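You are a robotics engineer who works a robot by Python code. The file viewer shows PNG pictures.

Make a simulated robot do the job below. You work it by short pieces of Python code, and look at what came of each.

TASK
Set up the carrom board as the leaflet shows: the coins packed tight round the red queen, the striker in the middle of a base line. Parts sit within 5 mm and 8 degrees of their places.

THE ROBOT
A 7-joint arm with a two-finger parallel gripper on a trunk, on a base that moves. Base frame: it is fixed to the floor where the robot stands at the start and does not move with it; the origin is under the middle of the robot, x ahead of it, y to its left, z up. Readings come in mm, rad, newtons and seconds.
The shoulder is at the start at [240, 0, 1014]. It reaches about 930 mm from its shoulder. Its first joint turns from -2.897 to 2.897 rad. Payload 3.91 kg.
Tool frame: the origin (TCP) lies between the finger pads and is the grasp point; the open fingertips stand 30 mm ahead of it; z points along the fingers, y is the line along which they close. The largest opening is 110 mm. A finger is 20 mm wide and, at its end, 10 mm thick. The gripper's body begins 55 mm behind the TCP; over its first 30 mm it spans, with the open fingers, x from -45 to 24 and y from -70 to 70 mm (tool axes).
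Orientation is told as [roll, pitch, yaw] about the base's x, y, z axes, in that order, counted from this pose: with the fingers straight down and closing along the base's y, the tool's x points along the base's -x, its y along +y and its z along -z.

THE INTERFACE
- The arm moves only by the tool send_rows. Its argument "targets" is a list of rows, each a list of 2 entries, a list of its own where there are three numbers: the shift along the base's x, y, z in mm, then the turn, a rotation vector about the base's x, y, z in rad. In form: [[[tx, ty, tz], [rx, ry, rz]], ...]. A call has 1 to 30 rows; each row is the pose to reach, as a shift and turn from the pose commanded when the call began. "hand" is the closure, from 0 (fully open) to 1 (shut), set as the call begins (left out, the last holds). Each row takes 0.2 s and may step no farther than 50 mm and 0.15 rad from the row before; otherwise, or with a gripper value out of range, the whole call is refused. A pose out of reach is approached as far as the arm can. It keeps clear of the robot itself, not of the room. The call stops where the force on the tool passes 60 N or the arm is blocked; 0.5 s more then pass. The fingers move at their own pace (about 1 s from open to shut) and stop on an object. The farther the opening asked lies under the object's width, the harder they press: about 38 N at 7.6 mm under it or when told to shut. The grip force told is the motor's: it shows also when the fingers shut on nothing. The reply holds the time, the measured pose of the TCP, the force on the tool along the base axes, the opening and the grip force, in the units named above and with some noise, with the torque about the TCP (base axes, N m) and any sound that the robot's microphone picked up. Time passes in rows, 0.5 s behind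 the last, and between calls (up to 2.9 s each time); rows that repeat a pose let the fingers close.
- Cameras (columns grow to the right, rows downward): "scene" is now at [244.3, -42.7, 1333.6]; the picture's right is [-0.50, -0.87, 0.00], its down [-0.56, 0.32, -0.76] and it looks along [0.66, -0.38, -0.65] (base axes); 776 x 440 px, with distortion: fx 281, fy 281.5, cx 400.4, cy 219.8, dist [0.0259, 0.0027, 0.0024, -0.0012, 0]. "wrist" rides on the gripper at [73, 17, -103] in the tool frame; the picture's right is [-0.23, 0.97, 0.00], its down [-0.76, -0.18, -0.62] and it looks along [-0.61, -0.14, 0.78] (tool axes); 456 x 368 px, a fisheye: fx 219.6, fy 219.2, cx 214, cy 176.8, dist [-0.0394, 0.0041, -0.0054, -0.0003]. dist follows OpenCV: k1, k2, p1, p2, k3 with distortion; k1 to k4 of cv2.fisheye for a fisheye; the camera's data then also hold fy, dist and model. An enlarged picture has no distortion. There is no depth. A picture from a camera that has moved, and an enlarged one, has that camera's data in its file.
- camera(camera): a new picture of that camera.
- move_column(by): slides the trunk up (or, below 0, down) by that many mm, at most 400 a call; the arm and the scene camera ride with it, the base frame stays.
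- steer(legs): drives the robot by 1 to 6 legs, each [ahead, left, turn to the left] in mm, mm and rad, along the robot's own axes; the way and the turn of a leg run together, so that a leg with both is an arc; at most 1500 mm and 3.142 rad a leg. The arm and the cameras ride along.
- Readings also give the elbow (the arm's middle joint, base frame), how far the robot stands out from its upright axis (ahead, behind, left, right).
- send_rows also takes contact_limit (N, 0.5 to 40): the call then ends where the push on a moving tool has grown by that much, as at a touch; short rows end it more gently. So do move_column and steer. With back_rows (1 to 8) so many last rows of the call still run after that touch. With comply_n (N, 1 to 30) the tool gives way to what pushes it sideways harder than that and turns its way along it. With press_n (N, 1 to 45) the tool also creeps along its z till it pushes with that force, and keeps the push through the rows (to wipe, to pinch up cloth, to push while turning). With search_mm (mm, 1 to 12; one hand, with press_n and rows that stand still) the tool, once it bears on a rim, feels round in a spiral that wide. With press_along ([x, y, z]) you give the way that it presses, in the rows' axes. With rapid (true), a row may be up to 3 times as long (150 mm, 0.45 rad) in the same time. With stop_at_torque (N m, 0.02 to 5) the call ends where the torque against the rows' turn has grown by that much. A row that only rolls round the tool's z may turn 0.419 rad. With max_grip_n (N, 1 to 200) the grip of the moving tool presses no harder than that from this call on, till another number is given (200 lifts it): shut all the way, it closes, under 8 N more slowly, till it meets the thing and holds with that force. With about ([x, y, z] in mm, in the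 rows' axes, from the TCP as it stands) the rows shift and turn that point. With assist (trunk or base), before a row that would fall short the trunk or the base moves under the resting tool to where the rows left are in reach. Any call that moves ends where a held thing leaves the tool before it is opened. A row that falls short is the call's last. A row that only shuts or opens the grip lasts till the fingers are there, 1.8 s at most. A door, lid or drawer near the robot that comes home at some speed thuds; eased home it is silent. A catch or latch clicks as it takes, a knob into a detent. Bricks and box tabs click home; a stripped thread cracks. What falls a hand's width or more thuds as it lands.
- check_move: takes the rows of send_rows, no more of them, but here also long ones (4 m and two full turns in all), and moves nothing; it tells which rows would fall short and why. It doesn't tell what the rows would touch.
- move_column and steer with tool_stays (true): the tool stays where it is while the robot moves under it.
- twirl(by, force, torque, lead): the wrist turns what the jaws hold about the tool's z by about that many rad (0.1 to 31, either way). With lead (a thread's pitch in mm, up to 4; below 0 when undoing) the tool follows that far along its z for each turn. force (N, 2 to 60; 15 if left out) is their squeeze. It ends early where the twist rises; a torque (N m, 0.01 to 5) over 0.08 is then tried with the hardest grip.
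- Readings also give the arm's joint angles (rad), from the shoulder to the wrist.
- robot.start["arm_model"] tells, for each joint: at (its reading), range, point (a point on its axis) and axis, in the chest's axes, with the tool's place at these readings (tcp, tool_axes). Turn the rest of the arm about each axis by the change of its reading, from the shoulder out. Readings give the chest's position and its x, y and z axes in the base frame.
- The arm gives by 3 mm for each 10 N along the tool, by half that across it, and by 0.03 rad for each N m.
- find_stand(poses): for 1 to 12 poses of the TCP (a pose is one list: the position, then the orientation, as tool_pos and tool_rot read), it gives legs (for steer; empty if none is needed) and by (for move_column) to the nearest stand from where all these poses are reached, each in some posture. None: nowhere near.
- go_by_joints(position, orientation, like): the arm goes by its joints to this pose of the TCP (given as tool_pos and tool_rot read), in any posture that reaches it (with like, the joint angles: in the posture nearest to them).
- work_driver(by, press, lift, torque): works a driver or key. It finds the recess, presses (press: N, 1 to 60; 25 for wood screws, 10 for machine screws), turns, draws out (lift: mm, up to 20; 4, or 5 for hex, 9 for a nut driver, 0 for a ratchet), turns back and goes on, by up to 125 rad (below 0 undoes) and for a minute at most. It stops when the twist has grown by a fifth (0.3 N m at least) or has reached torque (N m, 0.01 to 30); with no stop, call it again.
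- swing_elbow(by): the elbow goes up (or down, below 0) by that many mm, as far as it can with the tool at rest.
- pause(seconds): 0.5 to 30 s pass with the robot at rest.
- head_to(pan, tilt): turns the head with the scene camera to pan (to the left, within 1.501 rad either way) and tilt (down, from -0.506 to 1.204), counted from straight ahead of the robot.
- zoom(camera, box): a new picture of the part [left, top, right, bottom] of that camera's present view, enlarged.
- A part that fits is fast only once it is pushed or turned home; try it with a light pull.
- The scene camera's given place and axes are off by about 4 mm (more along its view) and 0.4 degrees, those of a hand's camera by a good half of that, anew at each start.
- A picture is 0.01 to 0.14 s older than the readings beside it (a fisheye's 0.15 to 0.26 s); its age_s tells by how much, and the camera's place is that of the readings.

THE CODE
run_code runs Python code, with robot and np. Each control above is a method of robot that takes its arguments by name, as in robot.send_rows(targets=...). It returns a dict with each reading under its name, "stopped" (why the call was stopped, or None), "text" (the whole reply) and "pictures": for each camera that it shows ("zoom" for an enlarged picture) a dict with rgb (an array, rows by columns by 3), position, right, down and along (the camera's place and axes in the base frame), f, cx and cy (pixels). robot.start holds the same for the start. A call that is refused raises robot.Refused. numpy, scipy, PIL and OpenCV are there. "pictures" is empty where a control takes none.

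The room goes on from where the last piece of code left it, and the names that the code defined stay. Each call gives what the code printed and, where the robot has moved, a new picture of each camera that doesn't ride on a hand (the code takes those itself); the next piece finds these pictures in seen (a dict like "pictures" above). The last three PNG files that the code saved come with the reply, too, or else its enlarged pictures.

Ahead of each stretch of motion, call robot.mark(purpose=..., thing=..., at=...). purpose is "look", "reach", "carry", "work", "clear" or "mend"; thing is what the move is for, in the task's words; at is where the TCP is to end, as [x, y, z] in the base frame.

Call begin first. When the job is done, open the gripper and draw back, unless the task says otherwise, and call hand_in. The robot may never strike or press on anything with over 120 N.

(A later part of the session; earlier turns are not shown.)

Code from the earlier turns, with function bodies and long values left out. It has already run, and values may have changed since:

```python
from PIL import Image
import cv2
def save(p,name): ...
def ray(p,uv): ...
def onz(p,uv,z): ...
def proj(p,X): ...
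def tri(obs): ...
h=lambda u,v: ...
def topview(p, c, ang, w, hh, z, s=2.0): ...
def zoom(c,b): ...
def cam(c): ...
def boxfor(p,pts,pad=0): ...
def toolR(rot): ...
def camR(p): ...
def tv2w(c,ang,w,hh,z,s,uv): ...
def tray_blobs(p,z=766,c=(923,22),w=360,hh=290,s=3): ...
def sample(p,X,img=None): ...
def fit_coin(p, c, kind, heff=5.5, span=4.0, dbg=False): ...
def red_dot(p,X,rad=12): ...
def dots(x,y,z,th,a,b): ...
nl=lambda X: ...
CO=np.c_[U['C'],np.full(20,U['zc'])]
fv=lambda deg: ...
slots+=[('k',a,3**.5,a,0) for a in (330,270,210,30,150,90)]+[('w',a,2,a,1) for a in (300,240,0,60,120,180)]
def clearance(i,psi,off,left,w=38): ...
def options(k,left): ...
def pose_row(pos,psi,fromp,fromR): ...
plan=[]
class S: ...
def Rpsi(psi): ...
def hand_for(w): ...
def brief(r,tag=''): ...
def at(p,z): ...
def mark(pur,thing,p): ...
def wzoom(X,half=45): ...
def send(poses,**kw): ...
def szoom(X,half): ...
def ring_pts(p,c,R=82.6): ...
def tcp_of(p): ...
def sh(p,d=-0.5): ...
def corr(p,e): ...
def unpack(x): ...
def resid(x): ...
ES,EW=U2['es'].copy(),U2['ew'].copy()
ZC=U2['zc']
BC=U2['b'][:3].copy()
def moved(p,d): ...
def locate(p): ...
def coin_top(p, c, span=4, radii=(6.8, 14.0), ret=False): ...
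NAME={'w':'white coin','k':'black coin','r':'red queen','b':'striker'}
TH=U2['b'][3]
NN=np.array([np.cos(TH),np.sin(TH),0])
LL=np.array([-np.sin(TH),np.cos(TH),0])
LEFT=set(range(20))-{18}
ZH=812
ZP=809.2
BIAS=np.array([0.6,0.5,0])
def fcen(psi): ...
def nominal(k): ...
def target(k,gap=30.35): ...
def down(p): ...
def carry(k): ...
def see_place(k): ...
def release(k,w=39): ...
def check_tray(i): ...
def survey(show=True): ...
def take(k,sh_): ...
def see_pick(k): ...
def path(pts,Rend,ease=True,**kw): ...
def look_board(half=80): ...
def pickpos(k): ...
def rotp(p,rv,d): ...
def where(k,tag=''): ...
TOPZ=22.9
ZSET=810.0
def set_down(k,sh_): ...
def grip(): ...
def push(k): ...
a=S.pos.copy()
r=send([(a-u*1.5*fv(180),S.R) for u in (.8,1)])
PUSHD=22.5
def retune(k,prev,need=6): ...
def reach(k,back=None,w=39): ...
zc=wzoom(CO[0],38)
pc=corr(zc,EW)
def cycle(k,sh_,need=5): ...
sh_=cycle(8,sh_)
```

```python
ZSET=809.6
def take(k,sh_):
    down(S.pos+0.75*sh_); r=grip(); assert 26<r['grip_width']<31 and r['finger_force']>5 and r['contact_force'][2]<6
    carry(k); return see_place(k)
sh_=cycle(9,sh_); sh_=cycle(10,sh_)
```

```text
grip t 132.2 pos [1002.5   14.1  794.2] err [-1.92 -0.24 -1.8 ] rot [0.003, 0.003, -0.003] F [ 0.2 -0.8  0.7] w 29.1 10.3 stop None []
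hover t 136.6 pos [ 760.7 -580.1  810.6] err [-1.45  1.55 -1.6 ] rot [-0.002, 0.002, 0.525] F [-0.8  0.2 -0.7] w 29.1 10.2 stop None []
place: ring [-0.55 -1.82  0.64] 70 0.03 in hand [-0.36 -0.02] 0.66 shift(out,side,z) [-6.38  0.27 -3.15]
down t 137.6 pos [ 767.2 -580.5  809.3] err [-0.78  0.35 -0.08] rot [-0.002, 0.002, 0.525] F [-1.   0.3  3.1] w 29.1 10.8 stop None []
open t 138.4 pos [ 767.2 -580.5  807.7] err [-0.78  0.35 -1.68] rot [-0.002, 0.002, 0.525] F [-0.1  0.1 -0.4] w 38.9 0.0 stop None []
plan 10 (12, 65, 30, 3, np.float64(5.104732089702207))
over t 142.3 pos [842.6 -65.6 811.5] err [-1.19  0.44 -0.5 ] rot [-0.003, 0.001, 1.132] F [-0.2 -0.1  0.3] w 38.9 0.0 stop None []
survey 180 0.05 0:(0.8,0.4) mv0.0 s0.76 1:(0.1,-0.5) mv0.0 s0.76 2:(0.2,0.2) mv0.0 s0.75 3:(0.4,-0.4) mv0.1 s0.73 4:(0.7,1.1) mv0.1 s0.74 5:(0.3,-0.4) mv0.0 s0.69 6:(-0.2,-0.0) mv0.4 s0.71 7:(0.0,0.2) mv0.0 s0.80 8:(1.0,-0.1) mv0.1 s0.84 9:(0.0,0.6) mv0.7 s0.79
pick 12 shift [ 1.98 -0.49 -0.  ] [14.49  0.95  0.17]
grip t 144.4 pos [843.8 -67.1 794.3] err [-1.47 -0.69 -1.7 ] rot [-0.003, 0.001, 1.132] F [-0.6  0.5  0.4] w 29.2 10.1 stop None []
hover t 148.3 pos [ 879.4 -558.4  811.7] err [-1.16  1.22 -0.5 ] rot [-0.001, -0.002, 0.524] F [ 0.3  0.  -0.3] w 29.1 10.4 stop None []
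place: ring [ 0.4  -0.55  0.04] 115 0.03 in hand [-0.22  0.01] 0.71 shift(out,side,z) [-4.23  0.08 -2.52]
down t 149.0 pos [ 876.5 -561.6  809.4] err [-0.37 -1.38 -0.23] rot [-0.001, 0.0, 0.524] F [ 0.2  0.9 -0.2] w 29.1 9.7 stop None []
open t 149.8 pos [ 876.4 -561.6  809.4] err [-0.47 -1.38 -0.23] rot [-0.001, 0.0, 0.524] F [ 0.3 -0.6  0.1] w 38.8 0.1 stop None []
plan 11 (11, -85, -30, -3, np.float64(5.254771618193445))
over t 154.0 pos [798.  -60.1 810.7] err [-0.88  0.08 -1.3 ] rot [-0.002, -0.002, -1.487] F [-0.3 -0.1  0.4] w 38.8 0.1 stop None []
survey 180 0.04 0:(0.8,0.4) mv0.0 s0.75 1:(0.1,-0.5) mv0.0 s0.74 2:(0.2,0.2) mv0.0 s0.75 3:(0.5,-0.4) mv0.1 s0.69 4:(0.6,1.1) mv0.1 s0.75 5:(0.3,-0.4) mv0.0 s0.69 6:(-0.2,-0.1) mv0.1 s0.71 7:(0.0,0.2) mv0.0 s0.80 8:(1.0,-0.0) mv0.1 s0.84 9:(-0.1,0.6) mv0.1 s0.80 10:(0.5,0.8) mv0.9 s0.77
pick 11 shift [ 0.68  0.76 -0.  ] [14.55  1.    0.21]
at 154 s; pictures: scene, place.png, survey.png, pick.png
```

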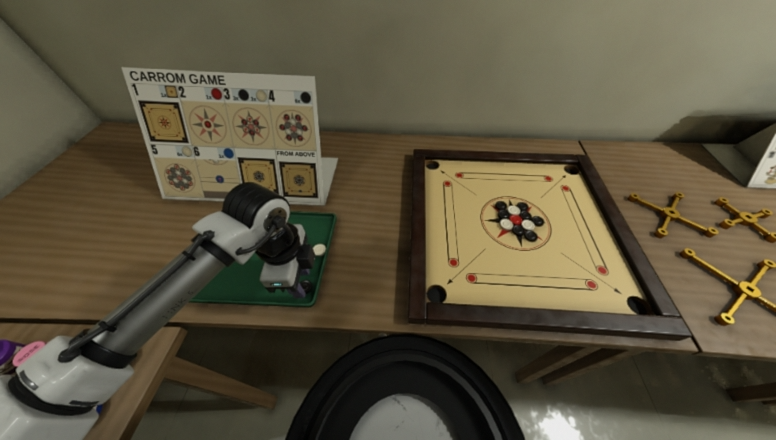

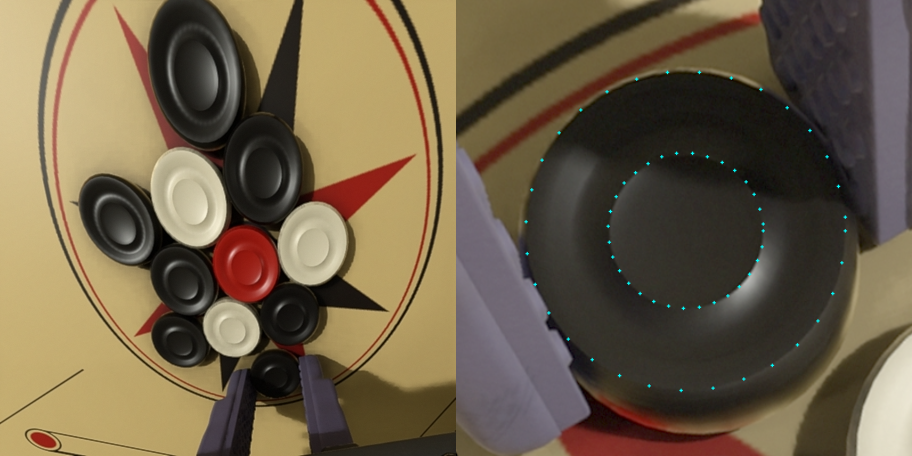

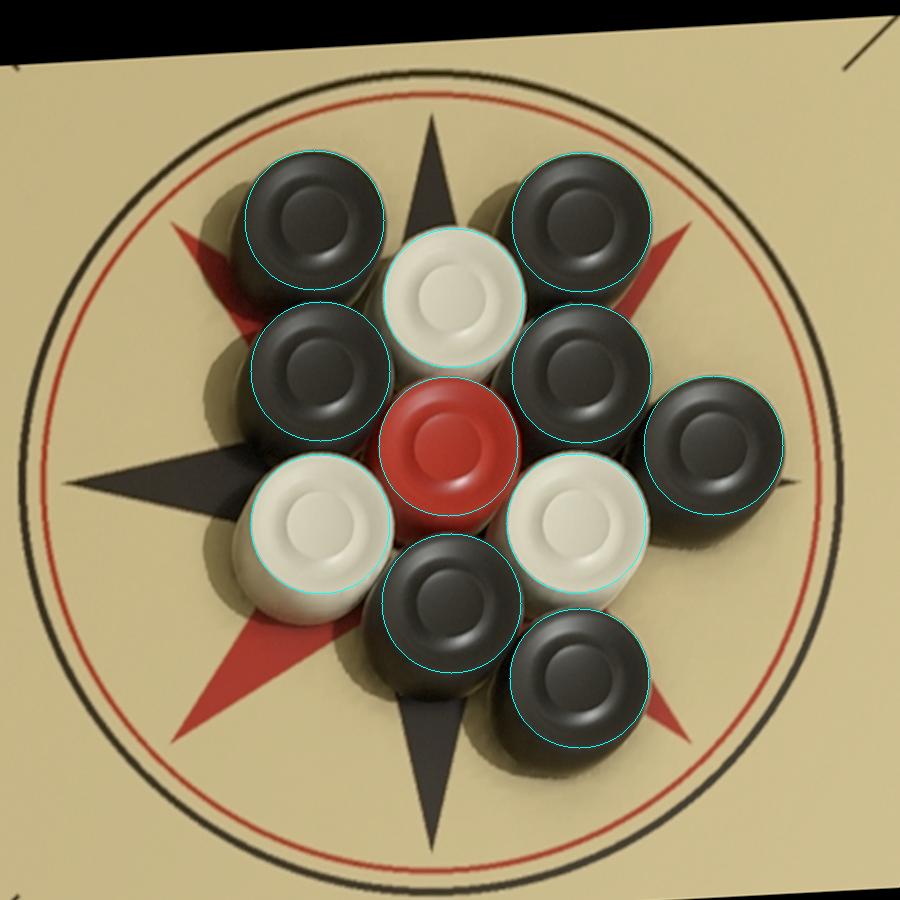

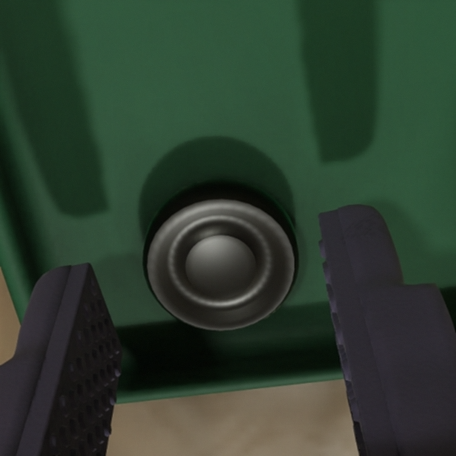

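```python
print([(pp,round(clearance(14,pp,-3,LEFT,39),1)) for pp in range(-120,91,10)])
look_board.__defaults__=(86,)
def see_place(k):
    i,pp,ps,off,cl=plan[k]
    pl,d,T,R,n,sd=look_board(); g=T+fcen(ps)-off*fv(ps)-[0,0,TOPZ]
    zh=wzoom(g,26); T2,_=tcp_of(zh); X,sc,o=coin_top(corr(zh,EW),g+T2-T,ret=True); X=X-T2+T
    sh_=at(S.set,BC[2]+8-0.3)-(X+d)
    print('place: ring',d,n,round(sd,2),'in hand',np.round([(X-g)@fv(ps),(X-g)@fv(ps+90)],2),round(sc,2),'shift(out,side,z)',np.round([sh_@fv(slots[k][3]),sh_@fv(slots[k][3]+90),sh_[2]],2))
    Image.fromarray(np.hstack([pl['rgb'],cv2.resize(o,(456,456))])).save('place.png')
    S.ok=n>38 and sd<0.2 and sc>0.35 and np.linalg.norm(sh_+4.5*fv(slots[k][3])+[0,0,3])<3.5
    return sh_
def retune(k,prev,need=6):
    i,pp,ps,off,cl=plan[k]
    pp=min(range(-115,91,5),key=lambda pp:-min(clearance(i,pp,off,LEFT,39),need)*20+abs(pp-ps)*.15+abs(pp-prev)*.15+abs(pp)*.1)
    plan[k]=(i,pp,ps,off,clearance(i,pp,off,LEFT,39)); print('plan',k,plan[k])
    if abs(pp)>90:
        c=robot.check_move(targets=[pose_row(pickpos(k),pp,S.pos,S.R)])['text']; assert 'every row' in c,c
sh_=cycle(11,sh_,4); sh_=cycle(12,sh_,7)
```

```text
[(-120, np.float64(-1.4)), (-110, np.float64(2.3)), (-100, np.float64(2.3)), (-90, np.float64(3.9)), (-80, np.float64(4.9)), (-70, np.float64(2.3)), (-60, np.float64(-1.4)), (-50, np.float64(-4.3)), (-40, np.float64(-6.4)), (-30, np.float64(-7.5)), (-20, np.float64(-7.6)), (-10, np.float64(-6.7)), (0, np.float64(-4.9)), (10, np.float64(-5.7)), (20, np.float64(-5.5)), (30, np.float64(-4.5)), (40, np.float64(-2.5)), (50, np.float64(0.3)), (60, np.float64(3.8)), (70, np.float64(7.8)), (80, np.float64(5.0)), (90, np.float64(4.2))]
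grip t 156.3 pos [797.9 -59.3 794.4] err [-1.49  0.31 -1.6 ] rot [-0.002, -0.002, -1.487] F [ 0.3  0.6 -0.2] w 29.1 10.1 stop None []
hover t 159.9 pos [ 781.8 -525.9  811.1] err [-1.09 -0.33 -1.1 ] rot [0.0, 0.004, -0.524] F [-0.5  0.   0.3] w 29.1 10.4 stop None []
place: ring [-0.46  0.37  0.47] 89 0.04 in hand [-0.76 -0.09] 0.72 shift(out,side,z) [-6.41 -0.23 -2.28]
down t 160.7 pos [ 786.2 -529.2  809.2] err [-0.7   0.71 -0.53] rot [0.0, 0.002, -0.524] F [ 0.3  0.4 -0.7] w 29.1 10.0 stop None []
open t 161.4 pos [ 786.3 -529.2  809.2] err [-0.6   0.71 -0.53] rot [0.0, 0.002, -0.524] F [-1.   0.4  0.5] w 39.0 0.0 stop None []
plan 12 (14, -75, -90, -3, np.float64(4.391511743454259))
over t 165.9 pos [966.8 125.1 810.9] err [-1.31  0.17 -1.1 ] rot [-0.005, -0.001, -1.306] F [-0.1  0.7  0.1] w 39.0 0.0 stop None []
survey 180 0.03 0:(0.8,0.4) mv0.0 s0.75 1:(0.1,-0.5) mv0.0 s0.73 2:(0.2,0.2) mv0.0 s0.75 3:(0.5,-0.3) mv0.1 s0.68 4:(0.7,1.1) mv0.1 s0.75 5:(0.3,-0.4) mv0.0 s0.70 6:(-0.2,-0.1) mv0.0 s0.71 7:(0.0,0.2) mv0.0 s0.80 8:(1.0,-0.1) mv0.1 s0.84 9:(0.0,0.6) mv0.1 s0.80 10:(0.4,0.9) mv0.1 s0.77 11:(-0.1,0.3) mv0.3 s0.68
pick 14 shift [ 0.73  1.05 -0.  ] [14.34  0.98  0.21]
grip t 168.1 pos [969.  126.1 795.2] err [ 0.34  0.38 -0.8 ] rot [-0.003, -0.001, -1.306] F [-0.2  0.3 -0.5] w 28.9 10.8 stop None []
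hover t 172.5 pos [ 840.6 -515.7  811.1] err [-1.08 -0.27 -1.1 ] rot [0.0, -0.001, -1.576] F [-0.1  0.3 -0.7] w 28.9 10.1 stop None []
place: ring [ 2.22 -0.14  0.12] 93 0.03 in hand [-0.3 -0.1] 0.85 shift(out,side,z) [-4.29 -0.17 -2.6 ]
down t 173.1 pos [ 838.6 -518.2  809.7] err [-1.98  0.86  0.1 ] rot [0.002, -0.002, -1.576] F [0.1 0.  1.6] w 28.9 10.1 stop None []
open t 173.9 pos [ 838.8 -518.8  808.1] err [-1.78  0.26 -1.5 ] rot [0.002, -0.002, -1.576] F [ 0.8 -0.2 -0.3] w 39.1 0.1 stop None []
plan 13 (5, -65, -60, 4, np.float64(8.369254204970147))
over t 177.6 pos [907.8 -65.2 810.8] err [-0.84  0.15 -1.2 ] rot [0.0, -0.005, -1.136] F [ 0.  -0.1  0.6] w 39.1 0.0 stop None []
survey 180 0.03 0:(0.8,0.4) mv0.0 s0.75 1:(-0.0,-0.5) mv0.1 s0.74 2:(0.2,0.2) mv0.0 s0.74 3:(0.5,-0.3) mv0.0 s0.69 4:(0.7,1.1) mv0.0 s0.75 5:(0.3,-0.4) mv0.0 s0.70 6:(-0.2,-0.0) mv0.1 s0.71 7:(0.0,0.2) mv0.0 s0.80 8:(1.0,-0.1) mv0.0 s0.83 9:(0.0,0.6) mv0.0 s0.79 10:(0.5,0.8) mv0.1 s0.77 11:(-0.1,0.4) mv0.1 s0.68 12:(-0.3,-0.2) mv0.4 s0.71
pick 5 shift [ 0.33  0.98 -0.  ] [14.86  0.85  0.21]
at 178 s; pictures: scene, place.png, survey.png, pick.png
```

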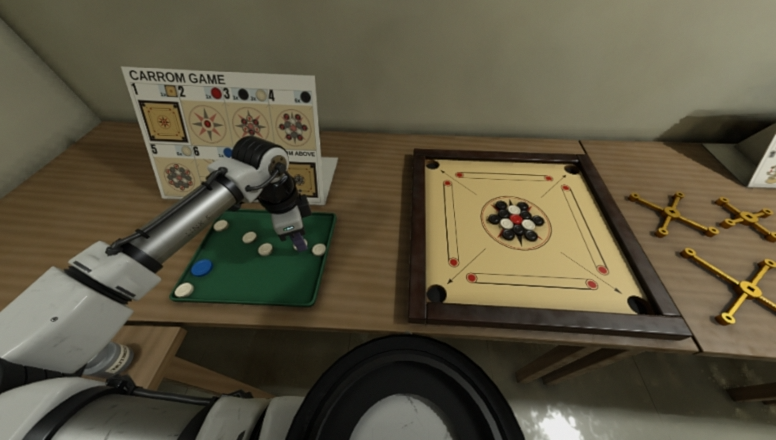

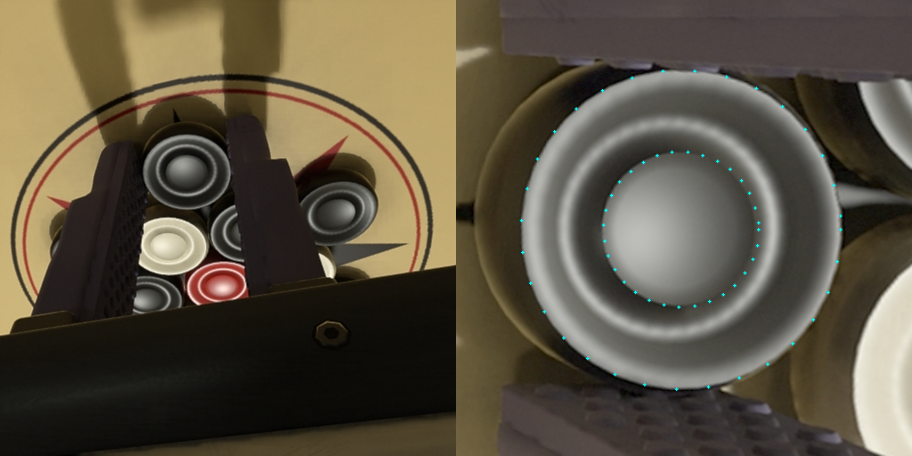

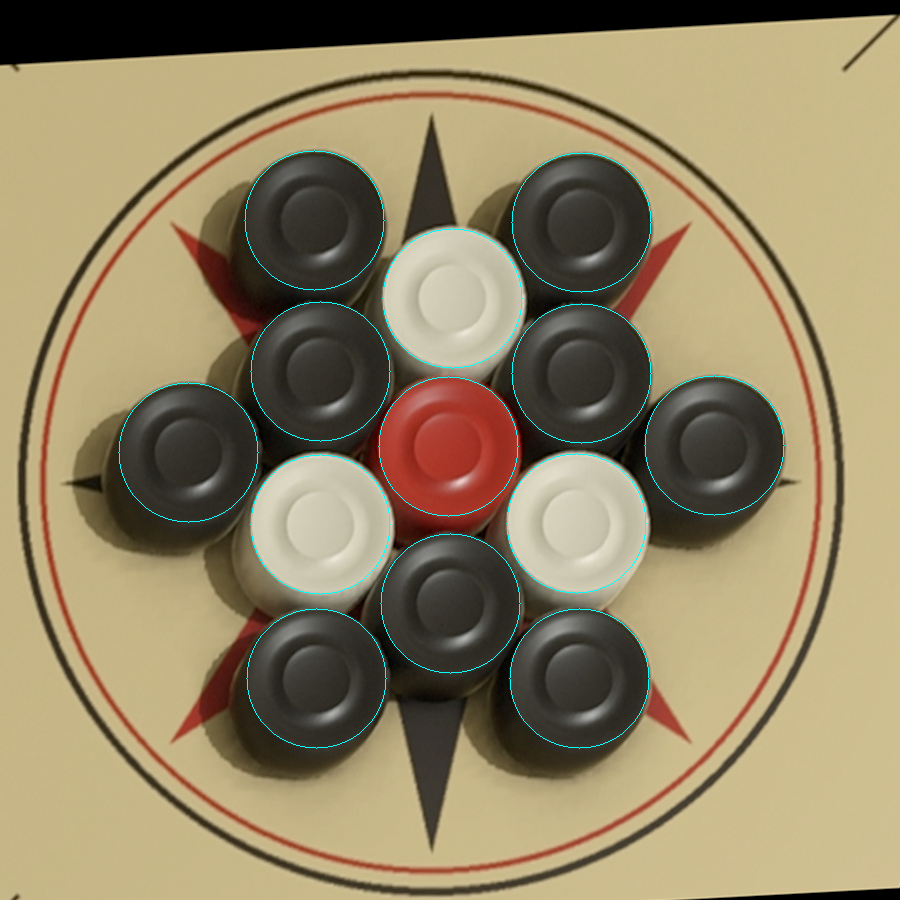

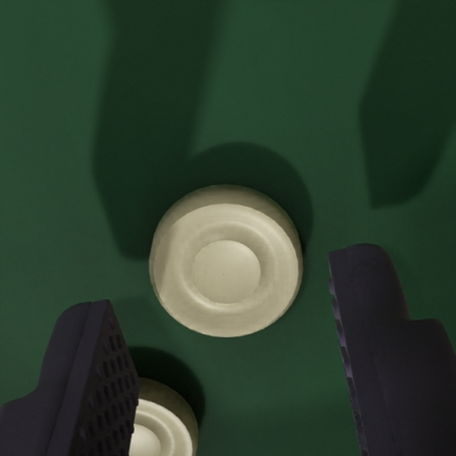

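```python
PUSHD=22.8
plan[14]=(7,90,60,-4,0); plan[15]=(3,0,0,4,0); plan[16]=(6,30,60,4,0); plan[17]=(4,-90,-60,-4,0)
print(robot.check_move(targets=[pose_row(pickpos(14),90,S.pos,S.R),pose_row(at(BC+70*fv(240),810),60,S.pos,S.R),pose_row(at(BC+100*fv(240),810),60,S.pos,S.R)])['text'])
sh_=cycle(13,sh_,6)
```

```text
every row is in reach
grip t 179.8 pos [907.5 -65.3 794.6] err [-1.39 -0.69 -1.4 ] rot [0.0, 0.0, -1.136] F [ 0.4 -0.5 -0.6] w 29.1 10.6 stop None []
hover t 183.9 pos [ 836.7 -647.9  811.2] err [ 0.07  0.56 -1.  ] rot [0.0, 0.003, -1.053] F [-0.9 -0.2 -0.2] w 29.1 11.0 stop None []
place: ring [ 1.44 -2.85  1.15] 99 0.03 in hand [-0.36 -0.02] 0.69 shift(out,side,z) [-5.99  0.8  -3.12]
down t 184.7 pos [ 835.8 -643.6  809.6] err [-0.61 -0.68  0.21] rot [0.002, -0.002, -1.047] F [-0.2 -1.1  1.7] w 29.1 10.2 stop None []
open t 185.5 pos [ 835.5 -644.1  808.2] err [-0.91 -1.18 -1.19] rot [0.0, -0.002, -1.047] F [-0.4  0.5 -0.6] w 39.0 0.0 stop None []
narrow t 187.6 pos [ 839.5 -664.   808.5] err [-1.01  1.04 -1.39] rot [0.0, -0.002, -1.047] F [-0.4  0.   0.1] w 13.0 0.0 stop None []
before push coin err(out,side) 0.06 0.31 s 0.48 tcp-cmd [-1.   -1.64 -2.06]
push -12.25 -0.19 tip height 0.79
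pushed t 188.9 pos [ 837.4 -654.4  809. ] err [-0.69 -1.37 -0.89] rot [0.0, -0.002, -1.047] F [-0.5 -0.4  0.2] w 13.0 0.1 stop None []
after push coin err(out,side) 0.45 -0.03 s 0.51 tcp-cmd [-0.78 -2.71 -2.07]
finger-coin 23.45
plan 14 (7, 90, 60, -4, np.float64(8.423848731523037))
over t 194.2 pos [1012.9  113.3  810.6] err [-1.39  0.43 -1.4 ] rot [0.001, -0.002, 1.567] F [0.3 0.4 0.4] w 39.2 0.0 stop None []
survey 180 0.06 0:(0.8,0.4) mv0.0 s0.75 1:(-0.0,-0.5) mv0.0 s0.74 2:(0.2,0.2) mv0.0 s0.70 3:(0.4,-0.3) mv0.1 s0.69 4:(0.7,1.0) mv0.1 s0.74 5:(0.3,-0.4) mv0.0 s0.70 6:(-0.2,-0.0) mv0.0 s0.72 7:(-0.1,0.1) mv0.1 s0.77 8:(0.9,-0.1) mv0.1 s0.80 9:(0.0,0.6) mv0.0 s0.80 10:(0.4,0.8) mv0.1 s0.77 11:(-0.1,0.4) mv0.0 s0.68 12:(-0.3,-0.3) mv0.1 s0.71 13:(0.7,0.4) mv0.4 s0.78
pick 7 shift [ 1.35 -0.47 -0.  ] [14.94  0.98  0.13]
at 194 s; pictures: scene, place.png, survey.png, pick.png
```

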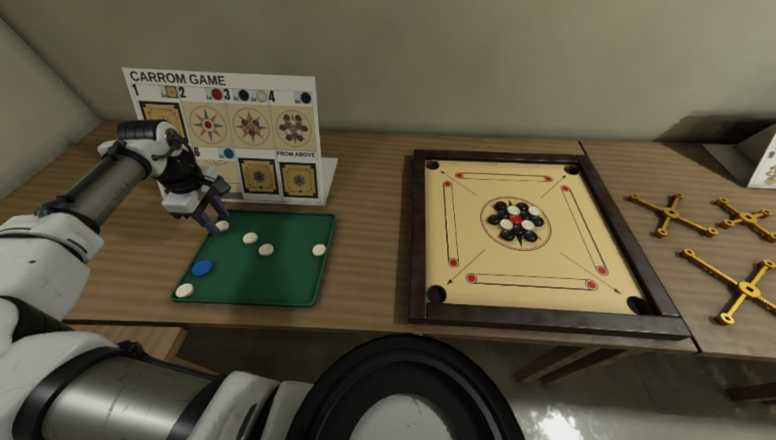

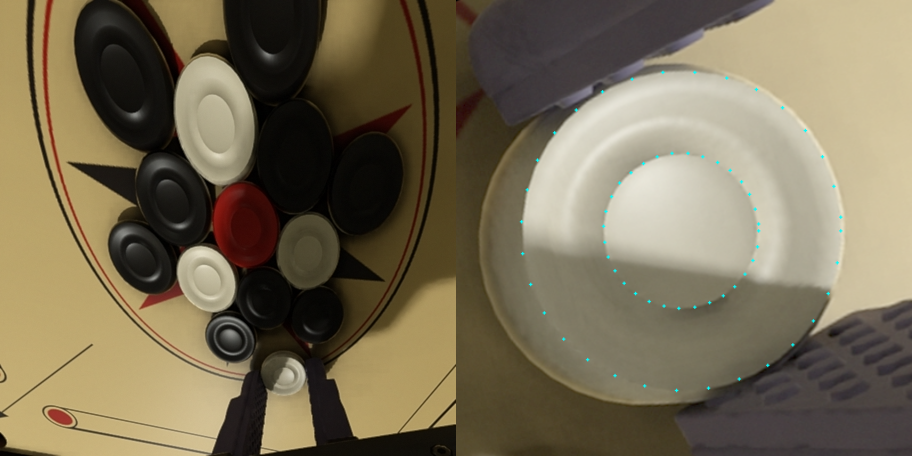

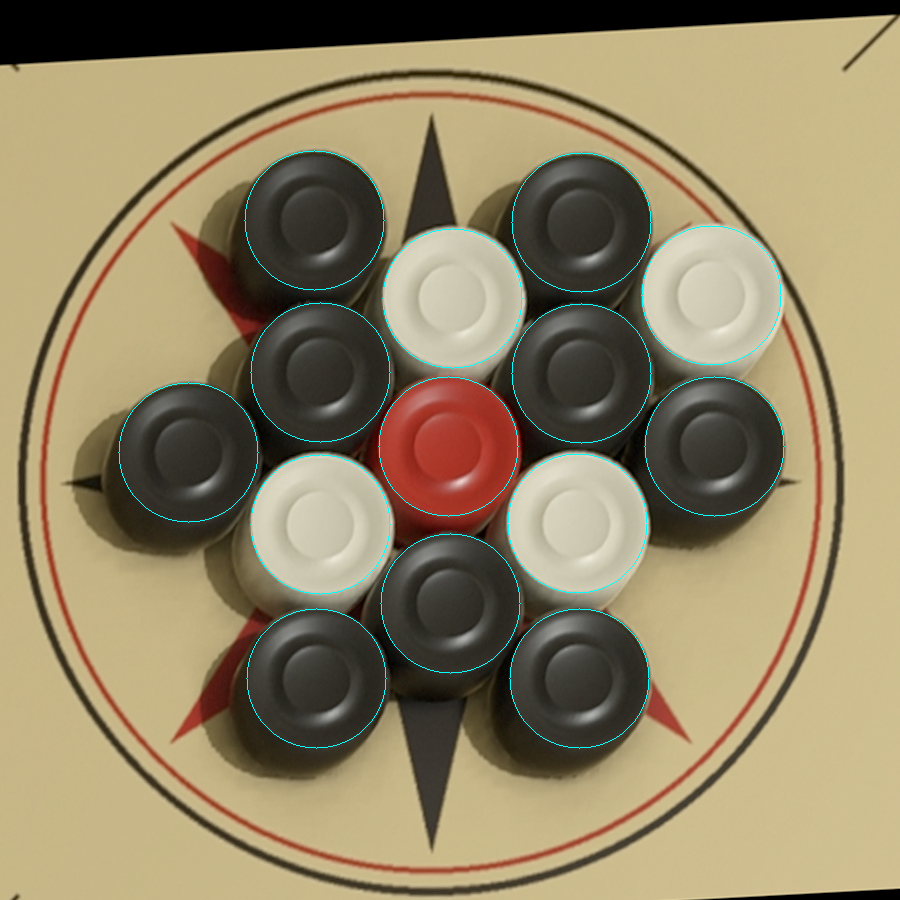

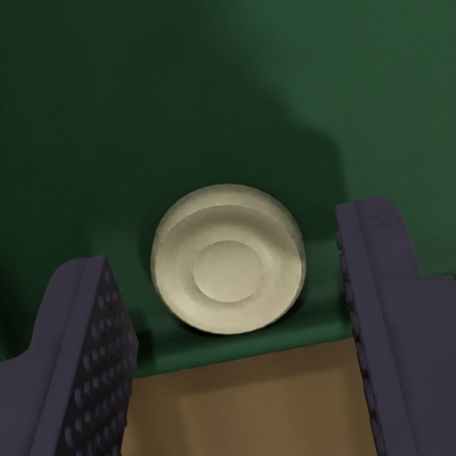

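```python
def carry(k):
    i,pp,ps,off,cl=plan[k]; kind,phi,rf,out,push=slots[k]
    S.tg=target(k); S.set=S.tg+(8.5 if push else 0)*fv(out)
    e=S.set+off*fv(ps)-fcen(ps)+BIAS; o=fv(out)
    away={7:-15*LL,4:15*LL,19:-10*LL}.get(i,0*LL)
    mark('carry',NAME[kind],at(e,ZP))
    r=send(path([at(S.pos+away,875),at(e+11*o,875),at(e+11*o,ZP+9),at(e+4.5*o,ZP+3)],Rpsi(ps),vend=3,turn=(0.05,0.9))); brief(r,'hover')
    assert not r['stopped'] and 26<r['grip_width']<(42 if i==19 else 31)
sh_=cycle(14,sh_,7)
```

```text
grip t 196.6 pos [1014.8  113.7  795.5] err [-0.5   1.18 -0.5 ] rot [0.001, -0.002, 1.567] F [-0.3  1.4  0.2] w 28.7 10.1 stop None []
hover t 201.7 pos [ 761.8 -620.3  811.3] err [ 0.01  0.75 -0.9 ] rot [0.001, 0.001, 1.05] F [1.  0.4 0.1] w 28.7 9.5 stop None []
place: ring [-0.5  -1.62 -0.62] 58 0.07 in hand [-0.76 -0.09] 0.7 shift(out,side,z) [-5.78  0.1  -2.34]
down t 202.4 pos [ 764.5 -617.2  808.9] err [-1.37  0.5  -0.8 ] rot [0.001, 0.002, 1.05] F [-0.8  0.5  2. ] w 28.7 10.0 stop None []
open t 203.2 pos [ 766.  -617.6  809.7] err [ 0.13  0.1  -0.  ] rot [0.001, 0.002, 1.05] F [0.3 0.  0.9] w 39.0 0.0 stop None []
narrow t 205.0 pos [ 747.4 -633.5  810.2] err [-1.37 -1.19 -0.  ] rot [0.001, 0.001, 1.05] F [-0.1 -0.1 -1. ] w 12.8 0.0 stop None []
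before push coin err(out,side) 0.3 -0.52 s 0.23 tcp-cmd [-1.99 -0.13 -1.47]
push -12.24 1.08 tip height 1.69
pushed t 206.3 pos [ 759.1 -625.6  810.5] err [ 0.33 -0.42  0.3 ] rot [0.001, 0.001, 1.05] F [ 1.1  1.2 -0.1] w 12.8 0.2 stop None []
after push coin err(out,side) 0.46 0.61 s 0.25 tcp-cmd [-2.05 -1.21 -1.21]
finger-coin 23.1
plan 15 (3, 0, 0, 4, np.float64(9.3567430168665))
over t 210.8 pos [920.5  14.7 812.1] err [0.57 0.91 0.1 ] rot [-0.004, -0.004, 0.002] F [ 0.  -1.  -0.5] w 38.7 0.0 stop None []
survey 180 0.07 0:(0.8,0.4) mv0.0 s0.75 1:(0.1,-0.5) mv0.1 s0.73 2:(0.2,0.2) mv0.0 s0.69 3:(0.5,-0.3) mv0.1 s0.70 4:(0.6,1.1) mv0.1 s0.75 5:(0.3,-0.4) mv0.0 s0.70 6:(-0.2,-0.0) mv0.0 s0.72 7:(-0.1,0.2) mv0.1 s0.77 8:(0.9,0.0) mv0.1 s0.80 9:(0.0,0.7) mv0.1 s0.72 10:(0.5,0.8) mv0.1 s0.77 11:(-0.2,0.3) mv0.1 s0.69 12:(-0.3,-0.3) mv0.0 s0.71 13:(0.7,0.4) mv0.0 s0.78 14:(0.8,0.6) mv1.0 s0.76
pick 3 shift [-0.24 -0.21 -0.  ] [14.91  0.84  0.17]
at 211 s; pictures: scene, place.png, survey.png, pick.png
```

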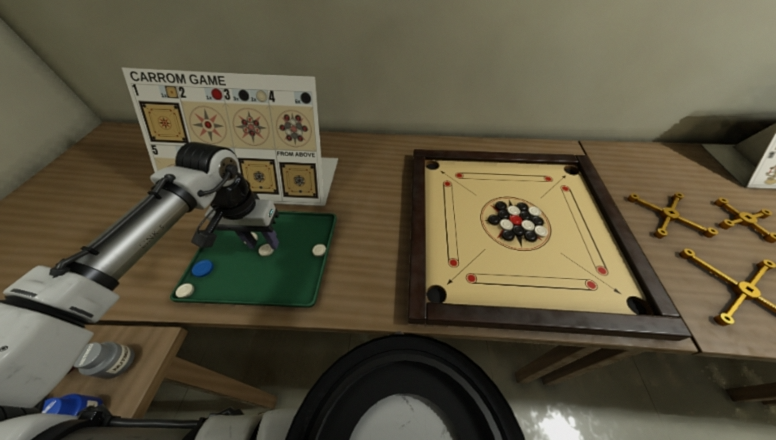

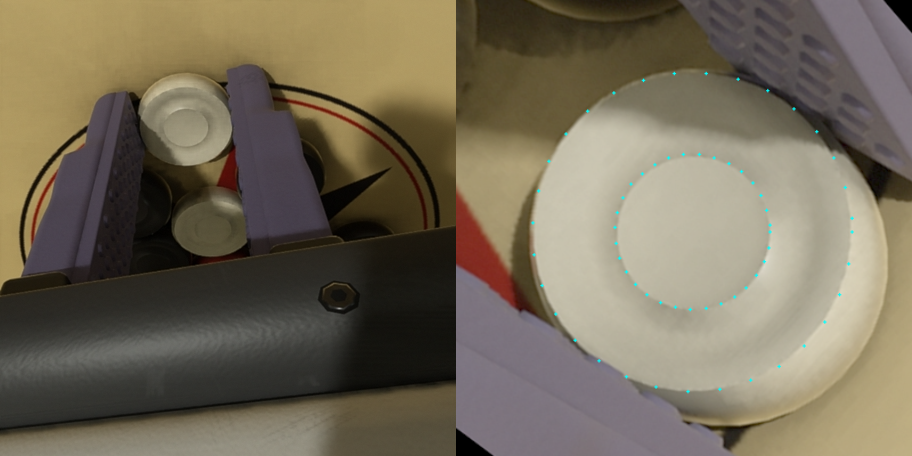

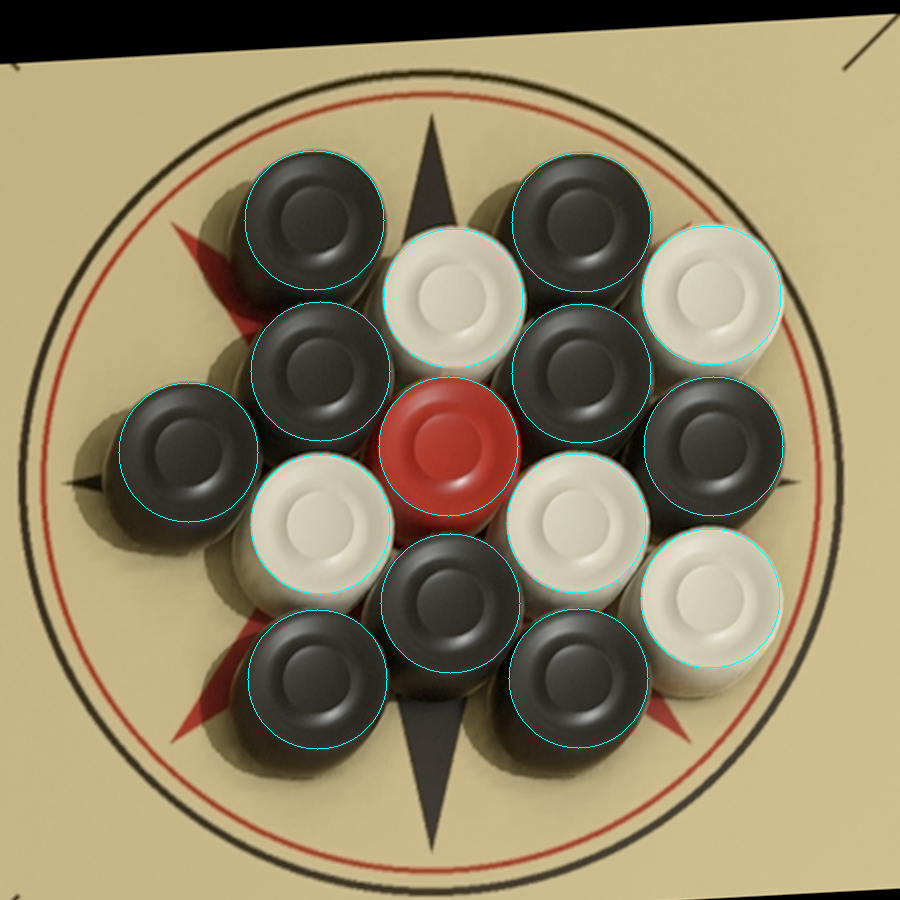

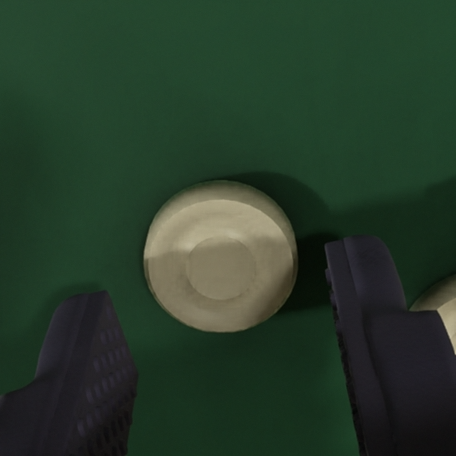

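```python
sh_=cycle(15,sh_,7); sh_=cycle(16,sh_,7)
```

```text
grip t 213.5 pos [918.1  13.6 795.1] err [-1.65 -0.03 -0.9 ] rot [-0.002, -0.002, 0.002] F [-0.5 -0.1  0.2] w 29.2 10.2 stop None []
hover t 217.9 pos [ 894.5 -597.   810.4] err [-0.62 -0.16 -1.8 ] rot [-0.002, -0.002, 0.002] F [-0.5  0.9 -0.2] w 29.2 10.4 stop None []
place: ring [ 0.27 -0.47  0.71] 106 0.04 in hand [ 0.9 -0.1] 0.66 shift(out,side,z) [-6.32  0.53 -3.1 ]
down t 218.8 pos [ 889.3 -593.8  808.8] err [-0.51  0.6  -0.6 ] rot [-0.002, -0.002, 0.002] F [ 0.1 -0.9 -0.5] w 29.2 10.8 stop None []
open t 219.6 pos [ 889.1 -594.3  808.8] err [-0.71  0.1  -0.6 ] rot [-0.002, -0.002, 0.002] F [ 0.   0.4 -0.2] w 39.1 0.1 stop None []
narrow t 221.4 pos [ 910.2 -603.   809.1] err [-0.82 -1.09 -0.8 ] rot [-0.002, -0.002, 0.002] F [ 0.6 -0.4 -0.5] w 13.1 0.0 stop None []
before push coin err(out,side) -0.2 -0.5 s 0.54 tcp-cmd [-0.86 -1.46 -1.05]
push -10.95 0.46 tip height 1.81
pushed t 223.0 pos [ 899.7 -598.3  809.4] err [-1.15 -0.48 -0.5 ] rot [-0.002, -0.002, 0.002] F [ 0.4 -0.6  0.7] w 13.1 0.1 stop None []
after push coin err(out,side) -0.7 -0.1 s 0.59 tcp-cmd [-0.79 -1.36 -1.9 ]
finger-coin 23.54
plan 16 (6, 0, 60, 4, np.float64(63.118295841511554))
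over t 227.6 pos [963.6  49.3 810. ] err [-0.56  0.36 -2.  ] rot [-0.002, -0.002, 0.002] F [-0.1  0.2  0.3] w 39.1 0.0 stop None []
survey 180 0.07 0:(0.3,0.6) mv0.5 s0.74 1:(-0.5,-0.4) mv0.6 s0.71 2:(0.2,0.2) mv0.0 s0.69 3:(0.5,-0.4) mv0.1 s0.70 4:(0.6,1.0) mv0.1 s0.76 5:(0.3,-0.4) mv0.0 s0.70 6:(-0.2,-0.0) mv0.0 s0.71 7:(-0.1,0.2) mv0.0 s0.75 8:(0.9,-0.1) mv0.1 s0.81 9:(0.0,0.6) mv0.1 s0.73 10:(0.5,0.9) mv0.1 s0.73 11:(-0.2,0.3) mv0.0 s0.69 12:(-0.3,-0.3) mv0.0 s0.71 13:(0.7,0.4) mv0.0 s0.77 14:(0.8,0.5) mv0.1 s0.76 15:(-1.0,0.2) mv1.0 s0.73
pick 6 shift [ 0.01 -0.24 -0.  ] [14.74  0.88  0.2 ]
grip t 229.9 pos [963.1  48.8 795.4] err [-1.07  0.04 -0.6 ] rot [-0.001, 0.0, 0.003] F [ 0.5 -0.4  0.4] w 28.5 10.3 stop None []
hover t 234.1 pos [ 879.2 -519.4  812.1] err [-0.89  0.48 -0.1 ] rot [-0.002, 0.001, 1.048] F [-0.2  0.3  0.3] w 28.5 10.1 stop None []
place: ring [-1.05  0.73 -0.38] 111 0.04 in hand [ 0.68 -0.18] 0.8 shift(out,side,z) [-5.41 -1.17 -3.03]
down t 235.0 pos [ 875.7 -524.3  808.6] err [-1.41 -0.35 -0.83] rot [-0.002, 0.001, 1.048] F [-0.7  0.   0.6] w 28.5 10.3 stop None []
open t 235.8 pos [ 875.7 -524.4  808.6] err [-1.41 -0.45 -0.83] rot [-0.002, 0.001, 1.048] F [ 0.  -0.1  0.3] w 38.6 0.0 stop None []
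narrow t 237.5 pos [ 893.8 -510.   809.5] err [-0.42 -0.66 -0.43] rot [-0.002, 0.001, 1.048] F [0.2 0.2 0.4] w 12.8 0.1 stop None []
before push coin err(out,side) -0.51 -0.52 s 0.54 tcp-cmd [-1.47 -0.91 -2.08]
push -10.86 0.92 tip height 0.81
pushed t 238.8 pos [ 884.4 -515.1  809.4] err [-0.97  0.6  -0.53] rot [-0.002, 0.001, 1.048] F [ 0.8 -0.4 -0.8] w 12.8 0.1 stop None []
after push coin err(out,side) 0.45 0.03 s 0.54 tcp-cmd [-0.76  0.17 -2.07]
finger-coin 23.6
plan 17 (4, -90, -60, -4, np.float64(8.258038372828366))
Traceback (most recent call last):
  File "code47", line 2, in <module>
    sh_=cycle(15,sh_,7); sh_=cycle(16,sh_,7)
                             ~~~~~^^^^^^^^^^
  File "code42", line 7, in cycle
    retune(k+1,plan[k][2],need); reach(k+1,back); worst=survey(); S.sh=see_pick(k+1); assert worst<2.5
                                 ~~~~~^^^^^^^^^^
  File "code41", line 9, in reach
    check_tray(plan[k][0]); g=pickpos(k); mark('reach',NAME[slots[k][0]],g)
    ~~~~~~~~~~^^^^^^^^^^^^
  File "code33", line 12, in check_tray
    assert f_ is not None and f_[2]>0.45 and np.linalg.norm(f_[0]-CO[i])<2.5, ('coin not where it was',i,f_)
           ^^^^^^^^^^^^^^^^^^^^^^^^^^^^^^^^^^^^^^^^^^^^^^^^^^^^^^^^^^^^^^^^^
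AssertionError: ('coin not where it was', 4, None)
at 239 s; pictures: scene, survey.png, pick.png, place.png
```

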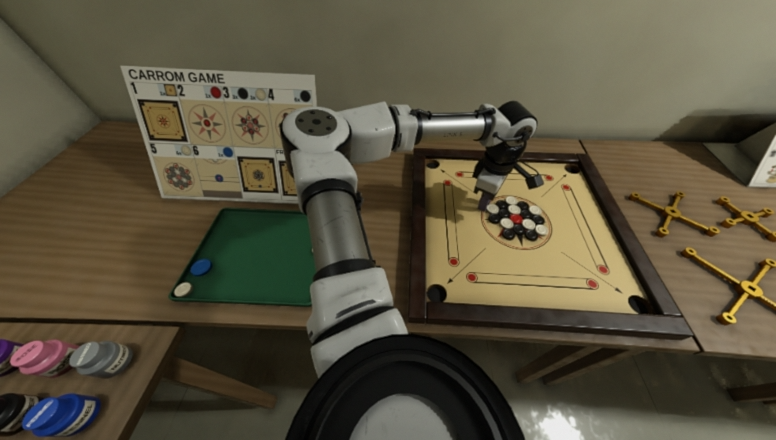

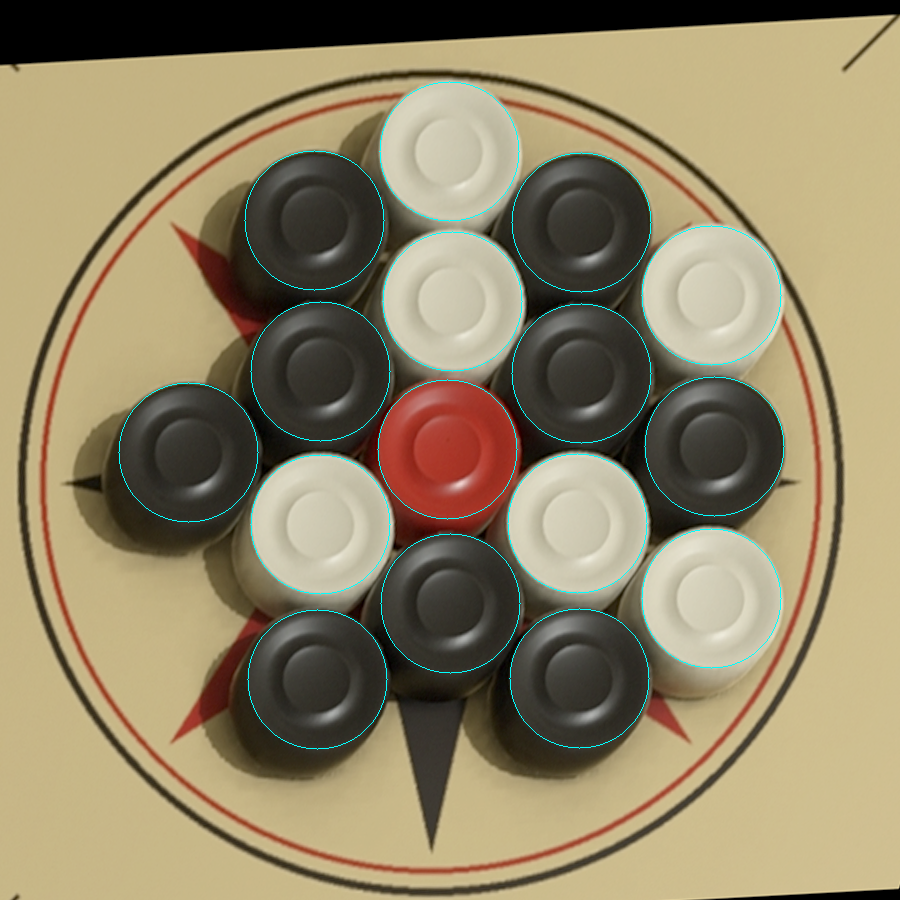

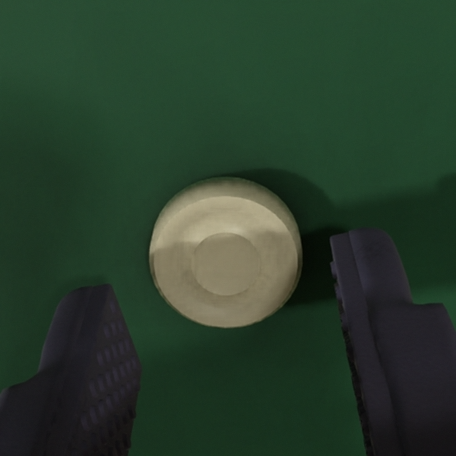

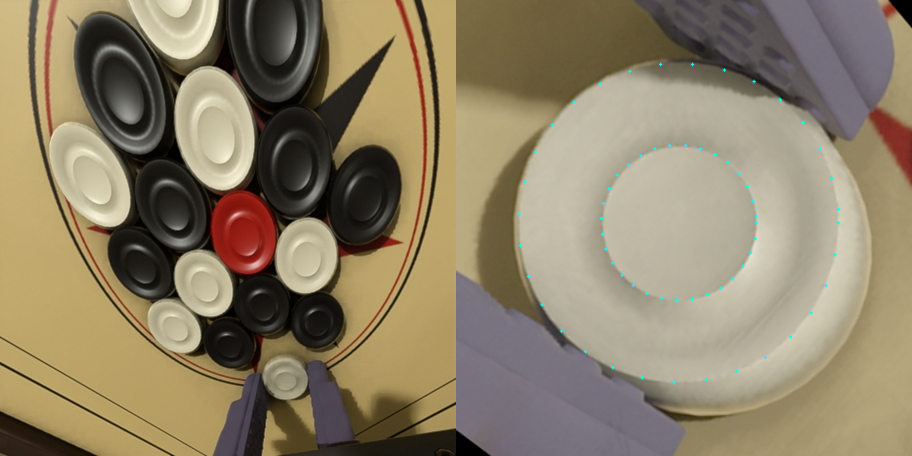

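```python
def reach(k,back=None,w=39,check=True):
    if check: check_tray(plan[k][0])
    g=pickpos(k); mark('reach',NAME[slots[k][0]],g)
    p=S.pos if back is None else S.pos+6*back
    pts=([] if back is None else [p+[0,0,6]])+[at(p,875),at(g,875),at(g,ZH)]
    r=send(path(pts,Rpsi(plan[k][1]),turn=(0.05,0.95)),hand=hand_for(w)); brief(r,'over'); assert not r['stopped'] and abs(r['grip_width']-w)<1.5
reach(17,fv(60),check=False); survey(); sh_=see_pick(17)
```

```text
over t 243.9 pos [881.9 -97.2 811. ] err [ 0.09  0.82 -1.  ] rot [-0.001, -0.004, -1.569] F [-0.9 -0.5  0.3] w 39.0 0.1 stop None []
survey 180 0.09 0:(0.3,0.5) mv0.1 s0.74 1:(-0.5,-0.4) mv0.0 s0.72 2:(0.2,0.2) mv0.0 s0.70 3:(0.5,-0.4) mv0.0 s0.69 4:(0.6,1.1) mv0.1 s0.75 5:(0.3,-0.4) mv0.0 s0.70 6:(-0.2,-0.0) mv0.0 s0.72 7:(-0.1,0.2) mv0.0 s0.76 8:(0.9,0.0) mv0.1 s0.80 9:(0.0,0.7) mv0.1 s0.74 10:(0.5,0.8) mv0.1 s0.73 11:(-0.2,0.3) mv0.0 s0.70 12:(-0.4,-0.3) mv0.1 s0.66 13:(0.7,0.4) mv0.0 s0.77 14:(0.7,0.6) mv0.1 s0.75 15:(-1.0,0.2) mv0.0 s0.72 16:(-0.7,-0.0) mv0.6 s0.72
pick 4 shift [ 0.99  1.58 -0.  ] [14.79  0.68  0.19]
at 244 s; pictures: scene, survey.png, pick.png
```

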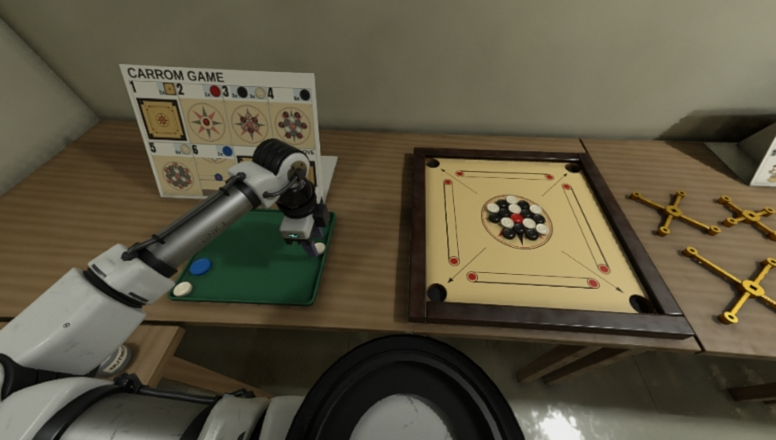

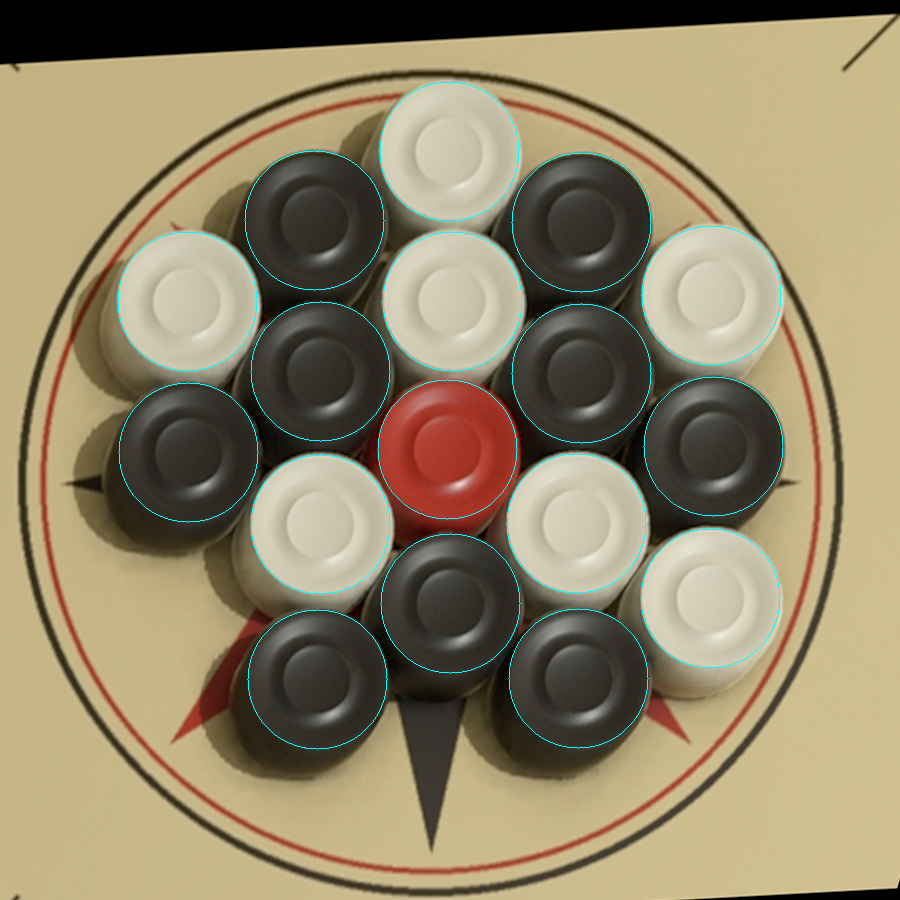

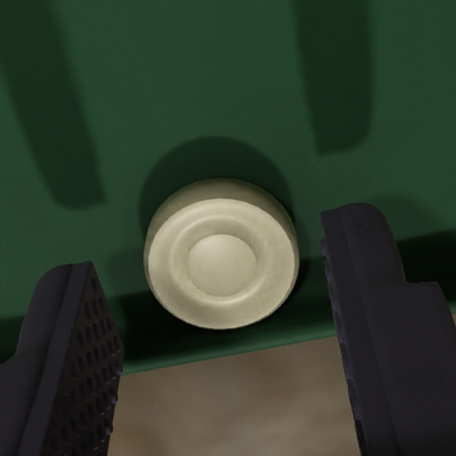

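```python
PUSHD=23.0
sh_=take(17,sh_); assert S.ok
set_down(17,sh_); release(17); push(17)
check_tray(0)
g=at(CO[0]-2*LL+1*NN-fcen(0)+[0.5,-0.5,0],801.3); mark('reach','white coin',g)
p=S.pos+6*fv(120)
ps_=path([p+[0,0,6],at(p,875),at(g,875),at(g,ZH)],Rpsi(0),turn=(0.05,0.95))
# the fingers stay as they are until they are clear of the pack
r=send(ps_); brief(r,'over'); survey()
z=wzoom(CO[0],42); T,R=tcp_of(z); print(T,S.pos,coin_top(corr(z,EW),CO[0]+[0,0,4]),CO[0])
Image.fromarray(z['rgb']).save('pick.png')
```

```text
grip t 246.2 pos [882.  -96.5 794.3] err [-0.55  0.34 -1.7 ] rot [0.001, -0.004, -1.567] F [ 0.   0.5 -0.3] w 28.7 9.8 stop None []
hover t 249.8 pos [ 808.4 -494.4  811. ] err [ 0.69  0.87 -1.2 ] rot [-0.003, 0.001, -1.047] F [0.4 1.4 0. ] w 28.7 10.3 stop None []
place: ring [ 0.63 -2.84 -0.09] 57 0.04 in hand [-0.32 -0.16] 0.75 shift(out,side,z) [-4.14 -0.06 -1.62]
down t 250.6 pos [ 807.1 -499.2  810.3] err [-1.34 -0.36  0.31] rot [-0.003, 0.001, -1.049] F [ 0.8 -0.3  0.3] w 28.7 10.7 stop None []
open t 251.4 pos [ 807.1 -499.2  810.3] err [-1.34 -0.36  0.31] rot [-0.003, 0.001, -1.047] F [ 0.1 -0.4  0.3] w 39.1 0.0 stop None []
narrow t 253.3 pos [ 804.  -477.5  809.3] err [-0.34 -0.78 -1.19] rot [-0.003, -0.001, -1.047] F [-0.2 -0.9  0.2] w 13.1 0.1 stop None []
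before push coin err(out,side) 0.58 0.01 s 0.34 tcp-cmd [-0.38 -1.33 -1.69]
push -12.0 0.13 tip height 1.77
pushed t 254.6 pos [ 805.7 -488.2  808.9] err [-0.69  0.35 -1.59] rot [-0.003, -0.001, -1.047] F [ 0.1 -0.4 -0.8] w 13.1 0.0 stop None []
after push coin err(out,side) 0.32 0.16 s 0.35 tcp-cmd [-0.58 -0.95 -1.61]
finger-coin 23.09
over t 259.0 pos [861.1 169.2 810.7] err [-0.27  0.09 -1.3 ] rot [-0.002, -0.001, -0.001] F [-0.2  0.7 -1. ] w 13.1 0.0 stop None []
survey 180 0.07 0:(0.3,0.5) mv0.0 s0.75 1:(-0.5,-0.4) mv0.0 s0.72 2:(0.2,0.2) mv0.0 s0.70 3:(0.5,-0.4) mv0.0 s0.69 4:(0.6,1.0) mv0.1 s0.75 5:(0.3,-0.4) mv0.0 s0.72 6:(-0.2,-0.0) mv0.0 s0.71 7:(-0.2,0.2) mv0.1 s0.77 8:(0.8,0.0) mv0.1 s0.80 9:(0.0,0.6) mv0.1 s0.73 10:(0.5,0.9) mv0.1 s0.72 11:(-0.1,0.4) mv0.1 s0.68 12:(-0.4,-0.3) mv0.0 s0.67 13:(0.7,0.4) mv0.0 s0.77 14:(0.8,0.6) mv0.1 s0.75 15:(-1.0,0.2) mv0.0 s0.72 16:(-0.7,-0.0) mv0.0 s0.73 17:(-0.5,-0.2) mv0.5 s0.73
[859.56 169.84 809.66] [861.37 169.11 812.  ] (array([857.43, 172.47, 771.96]), 0.411424458026886) [859.87 171.29 767.96]
at 259 s; pictures: scene, place.png, survey.png, pick.png
```

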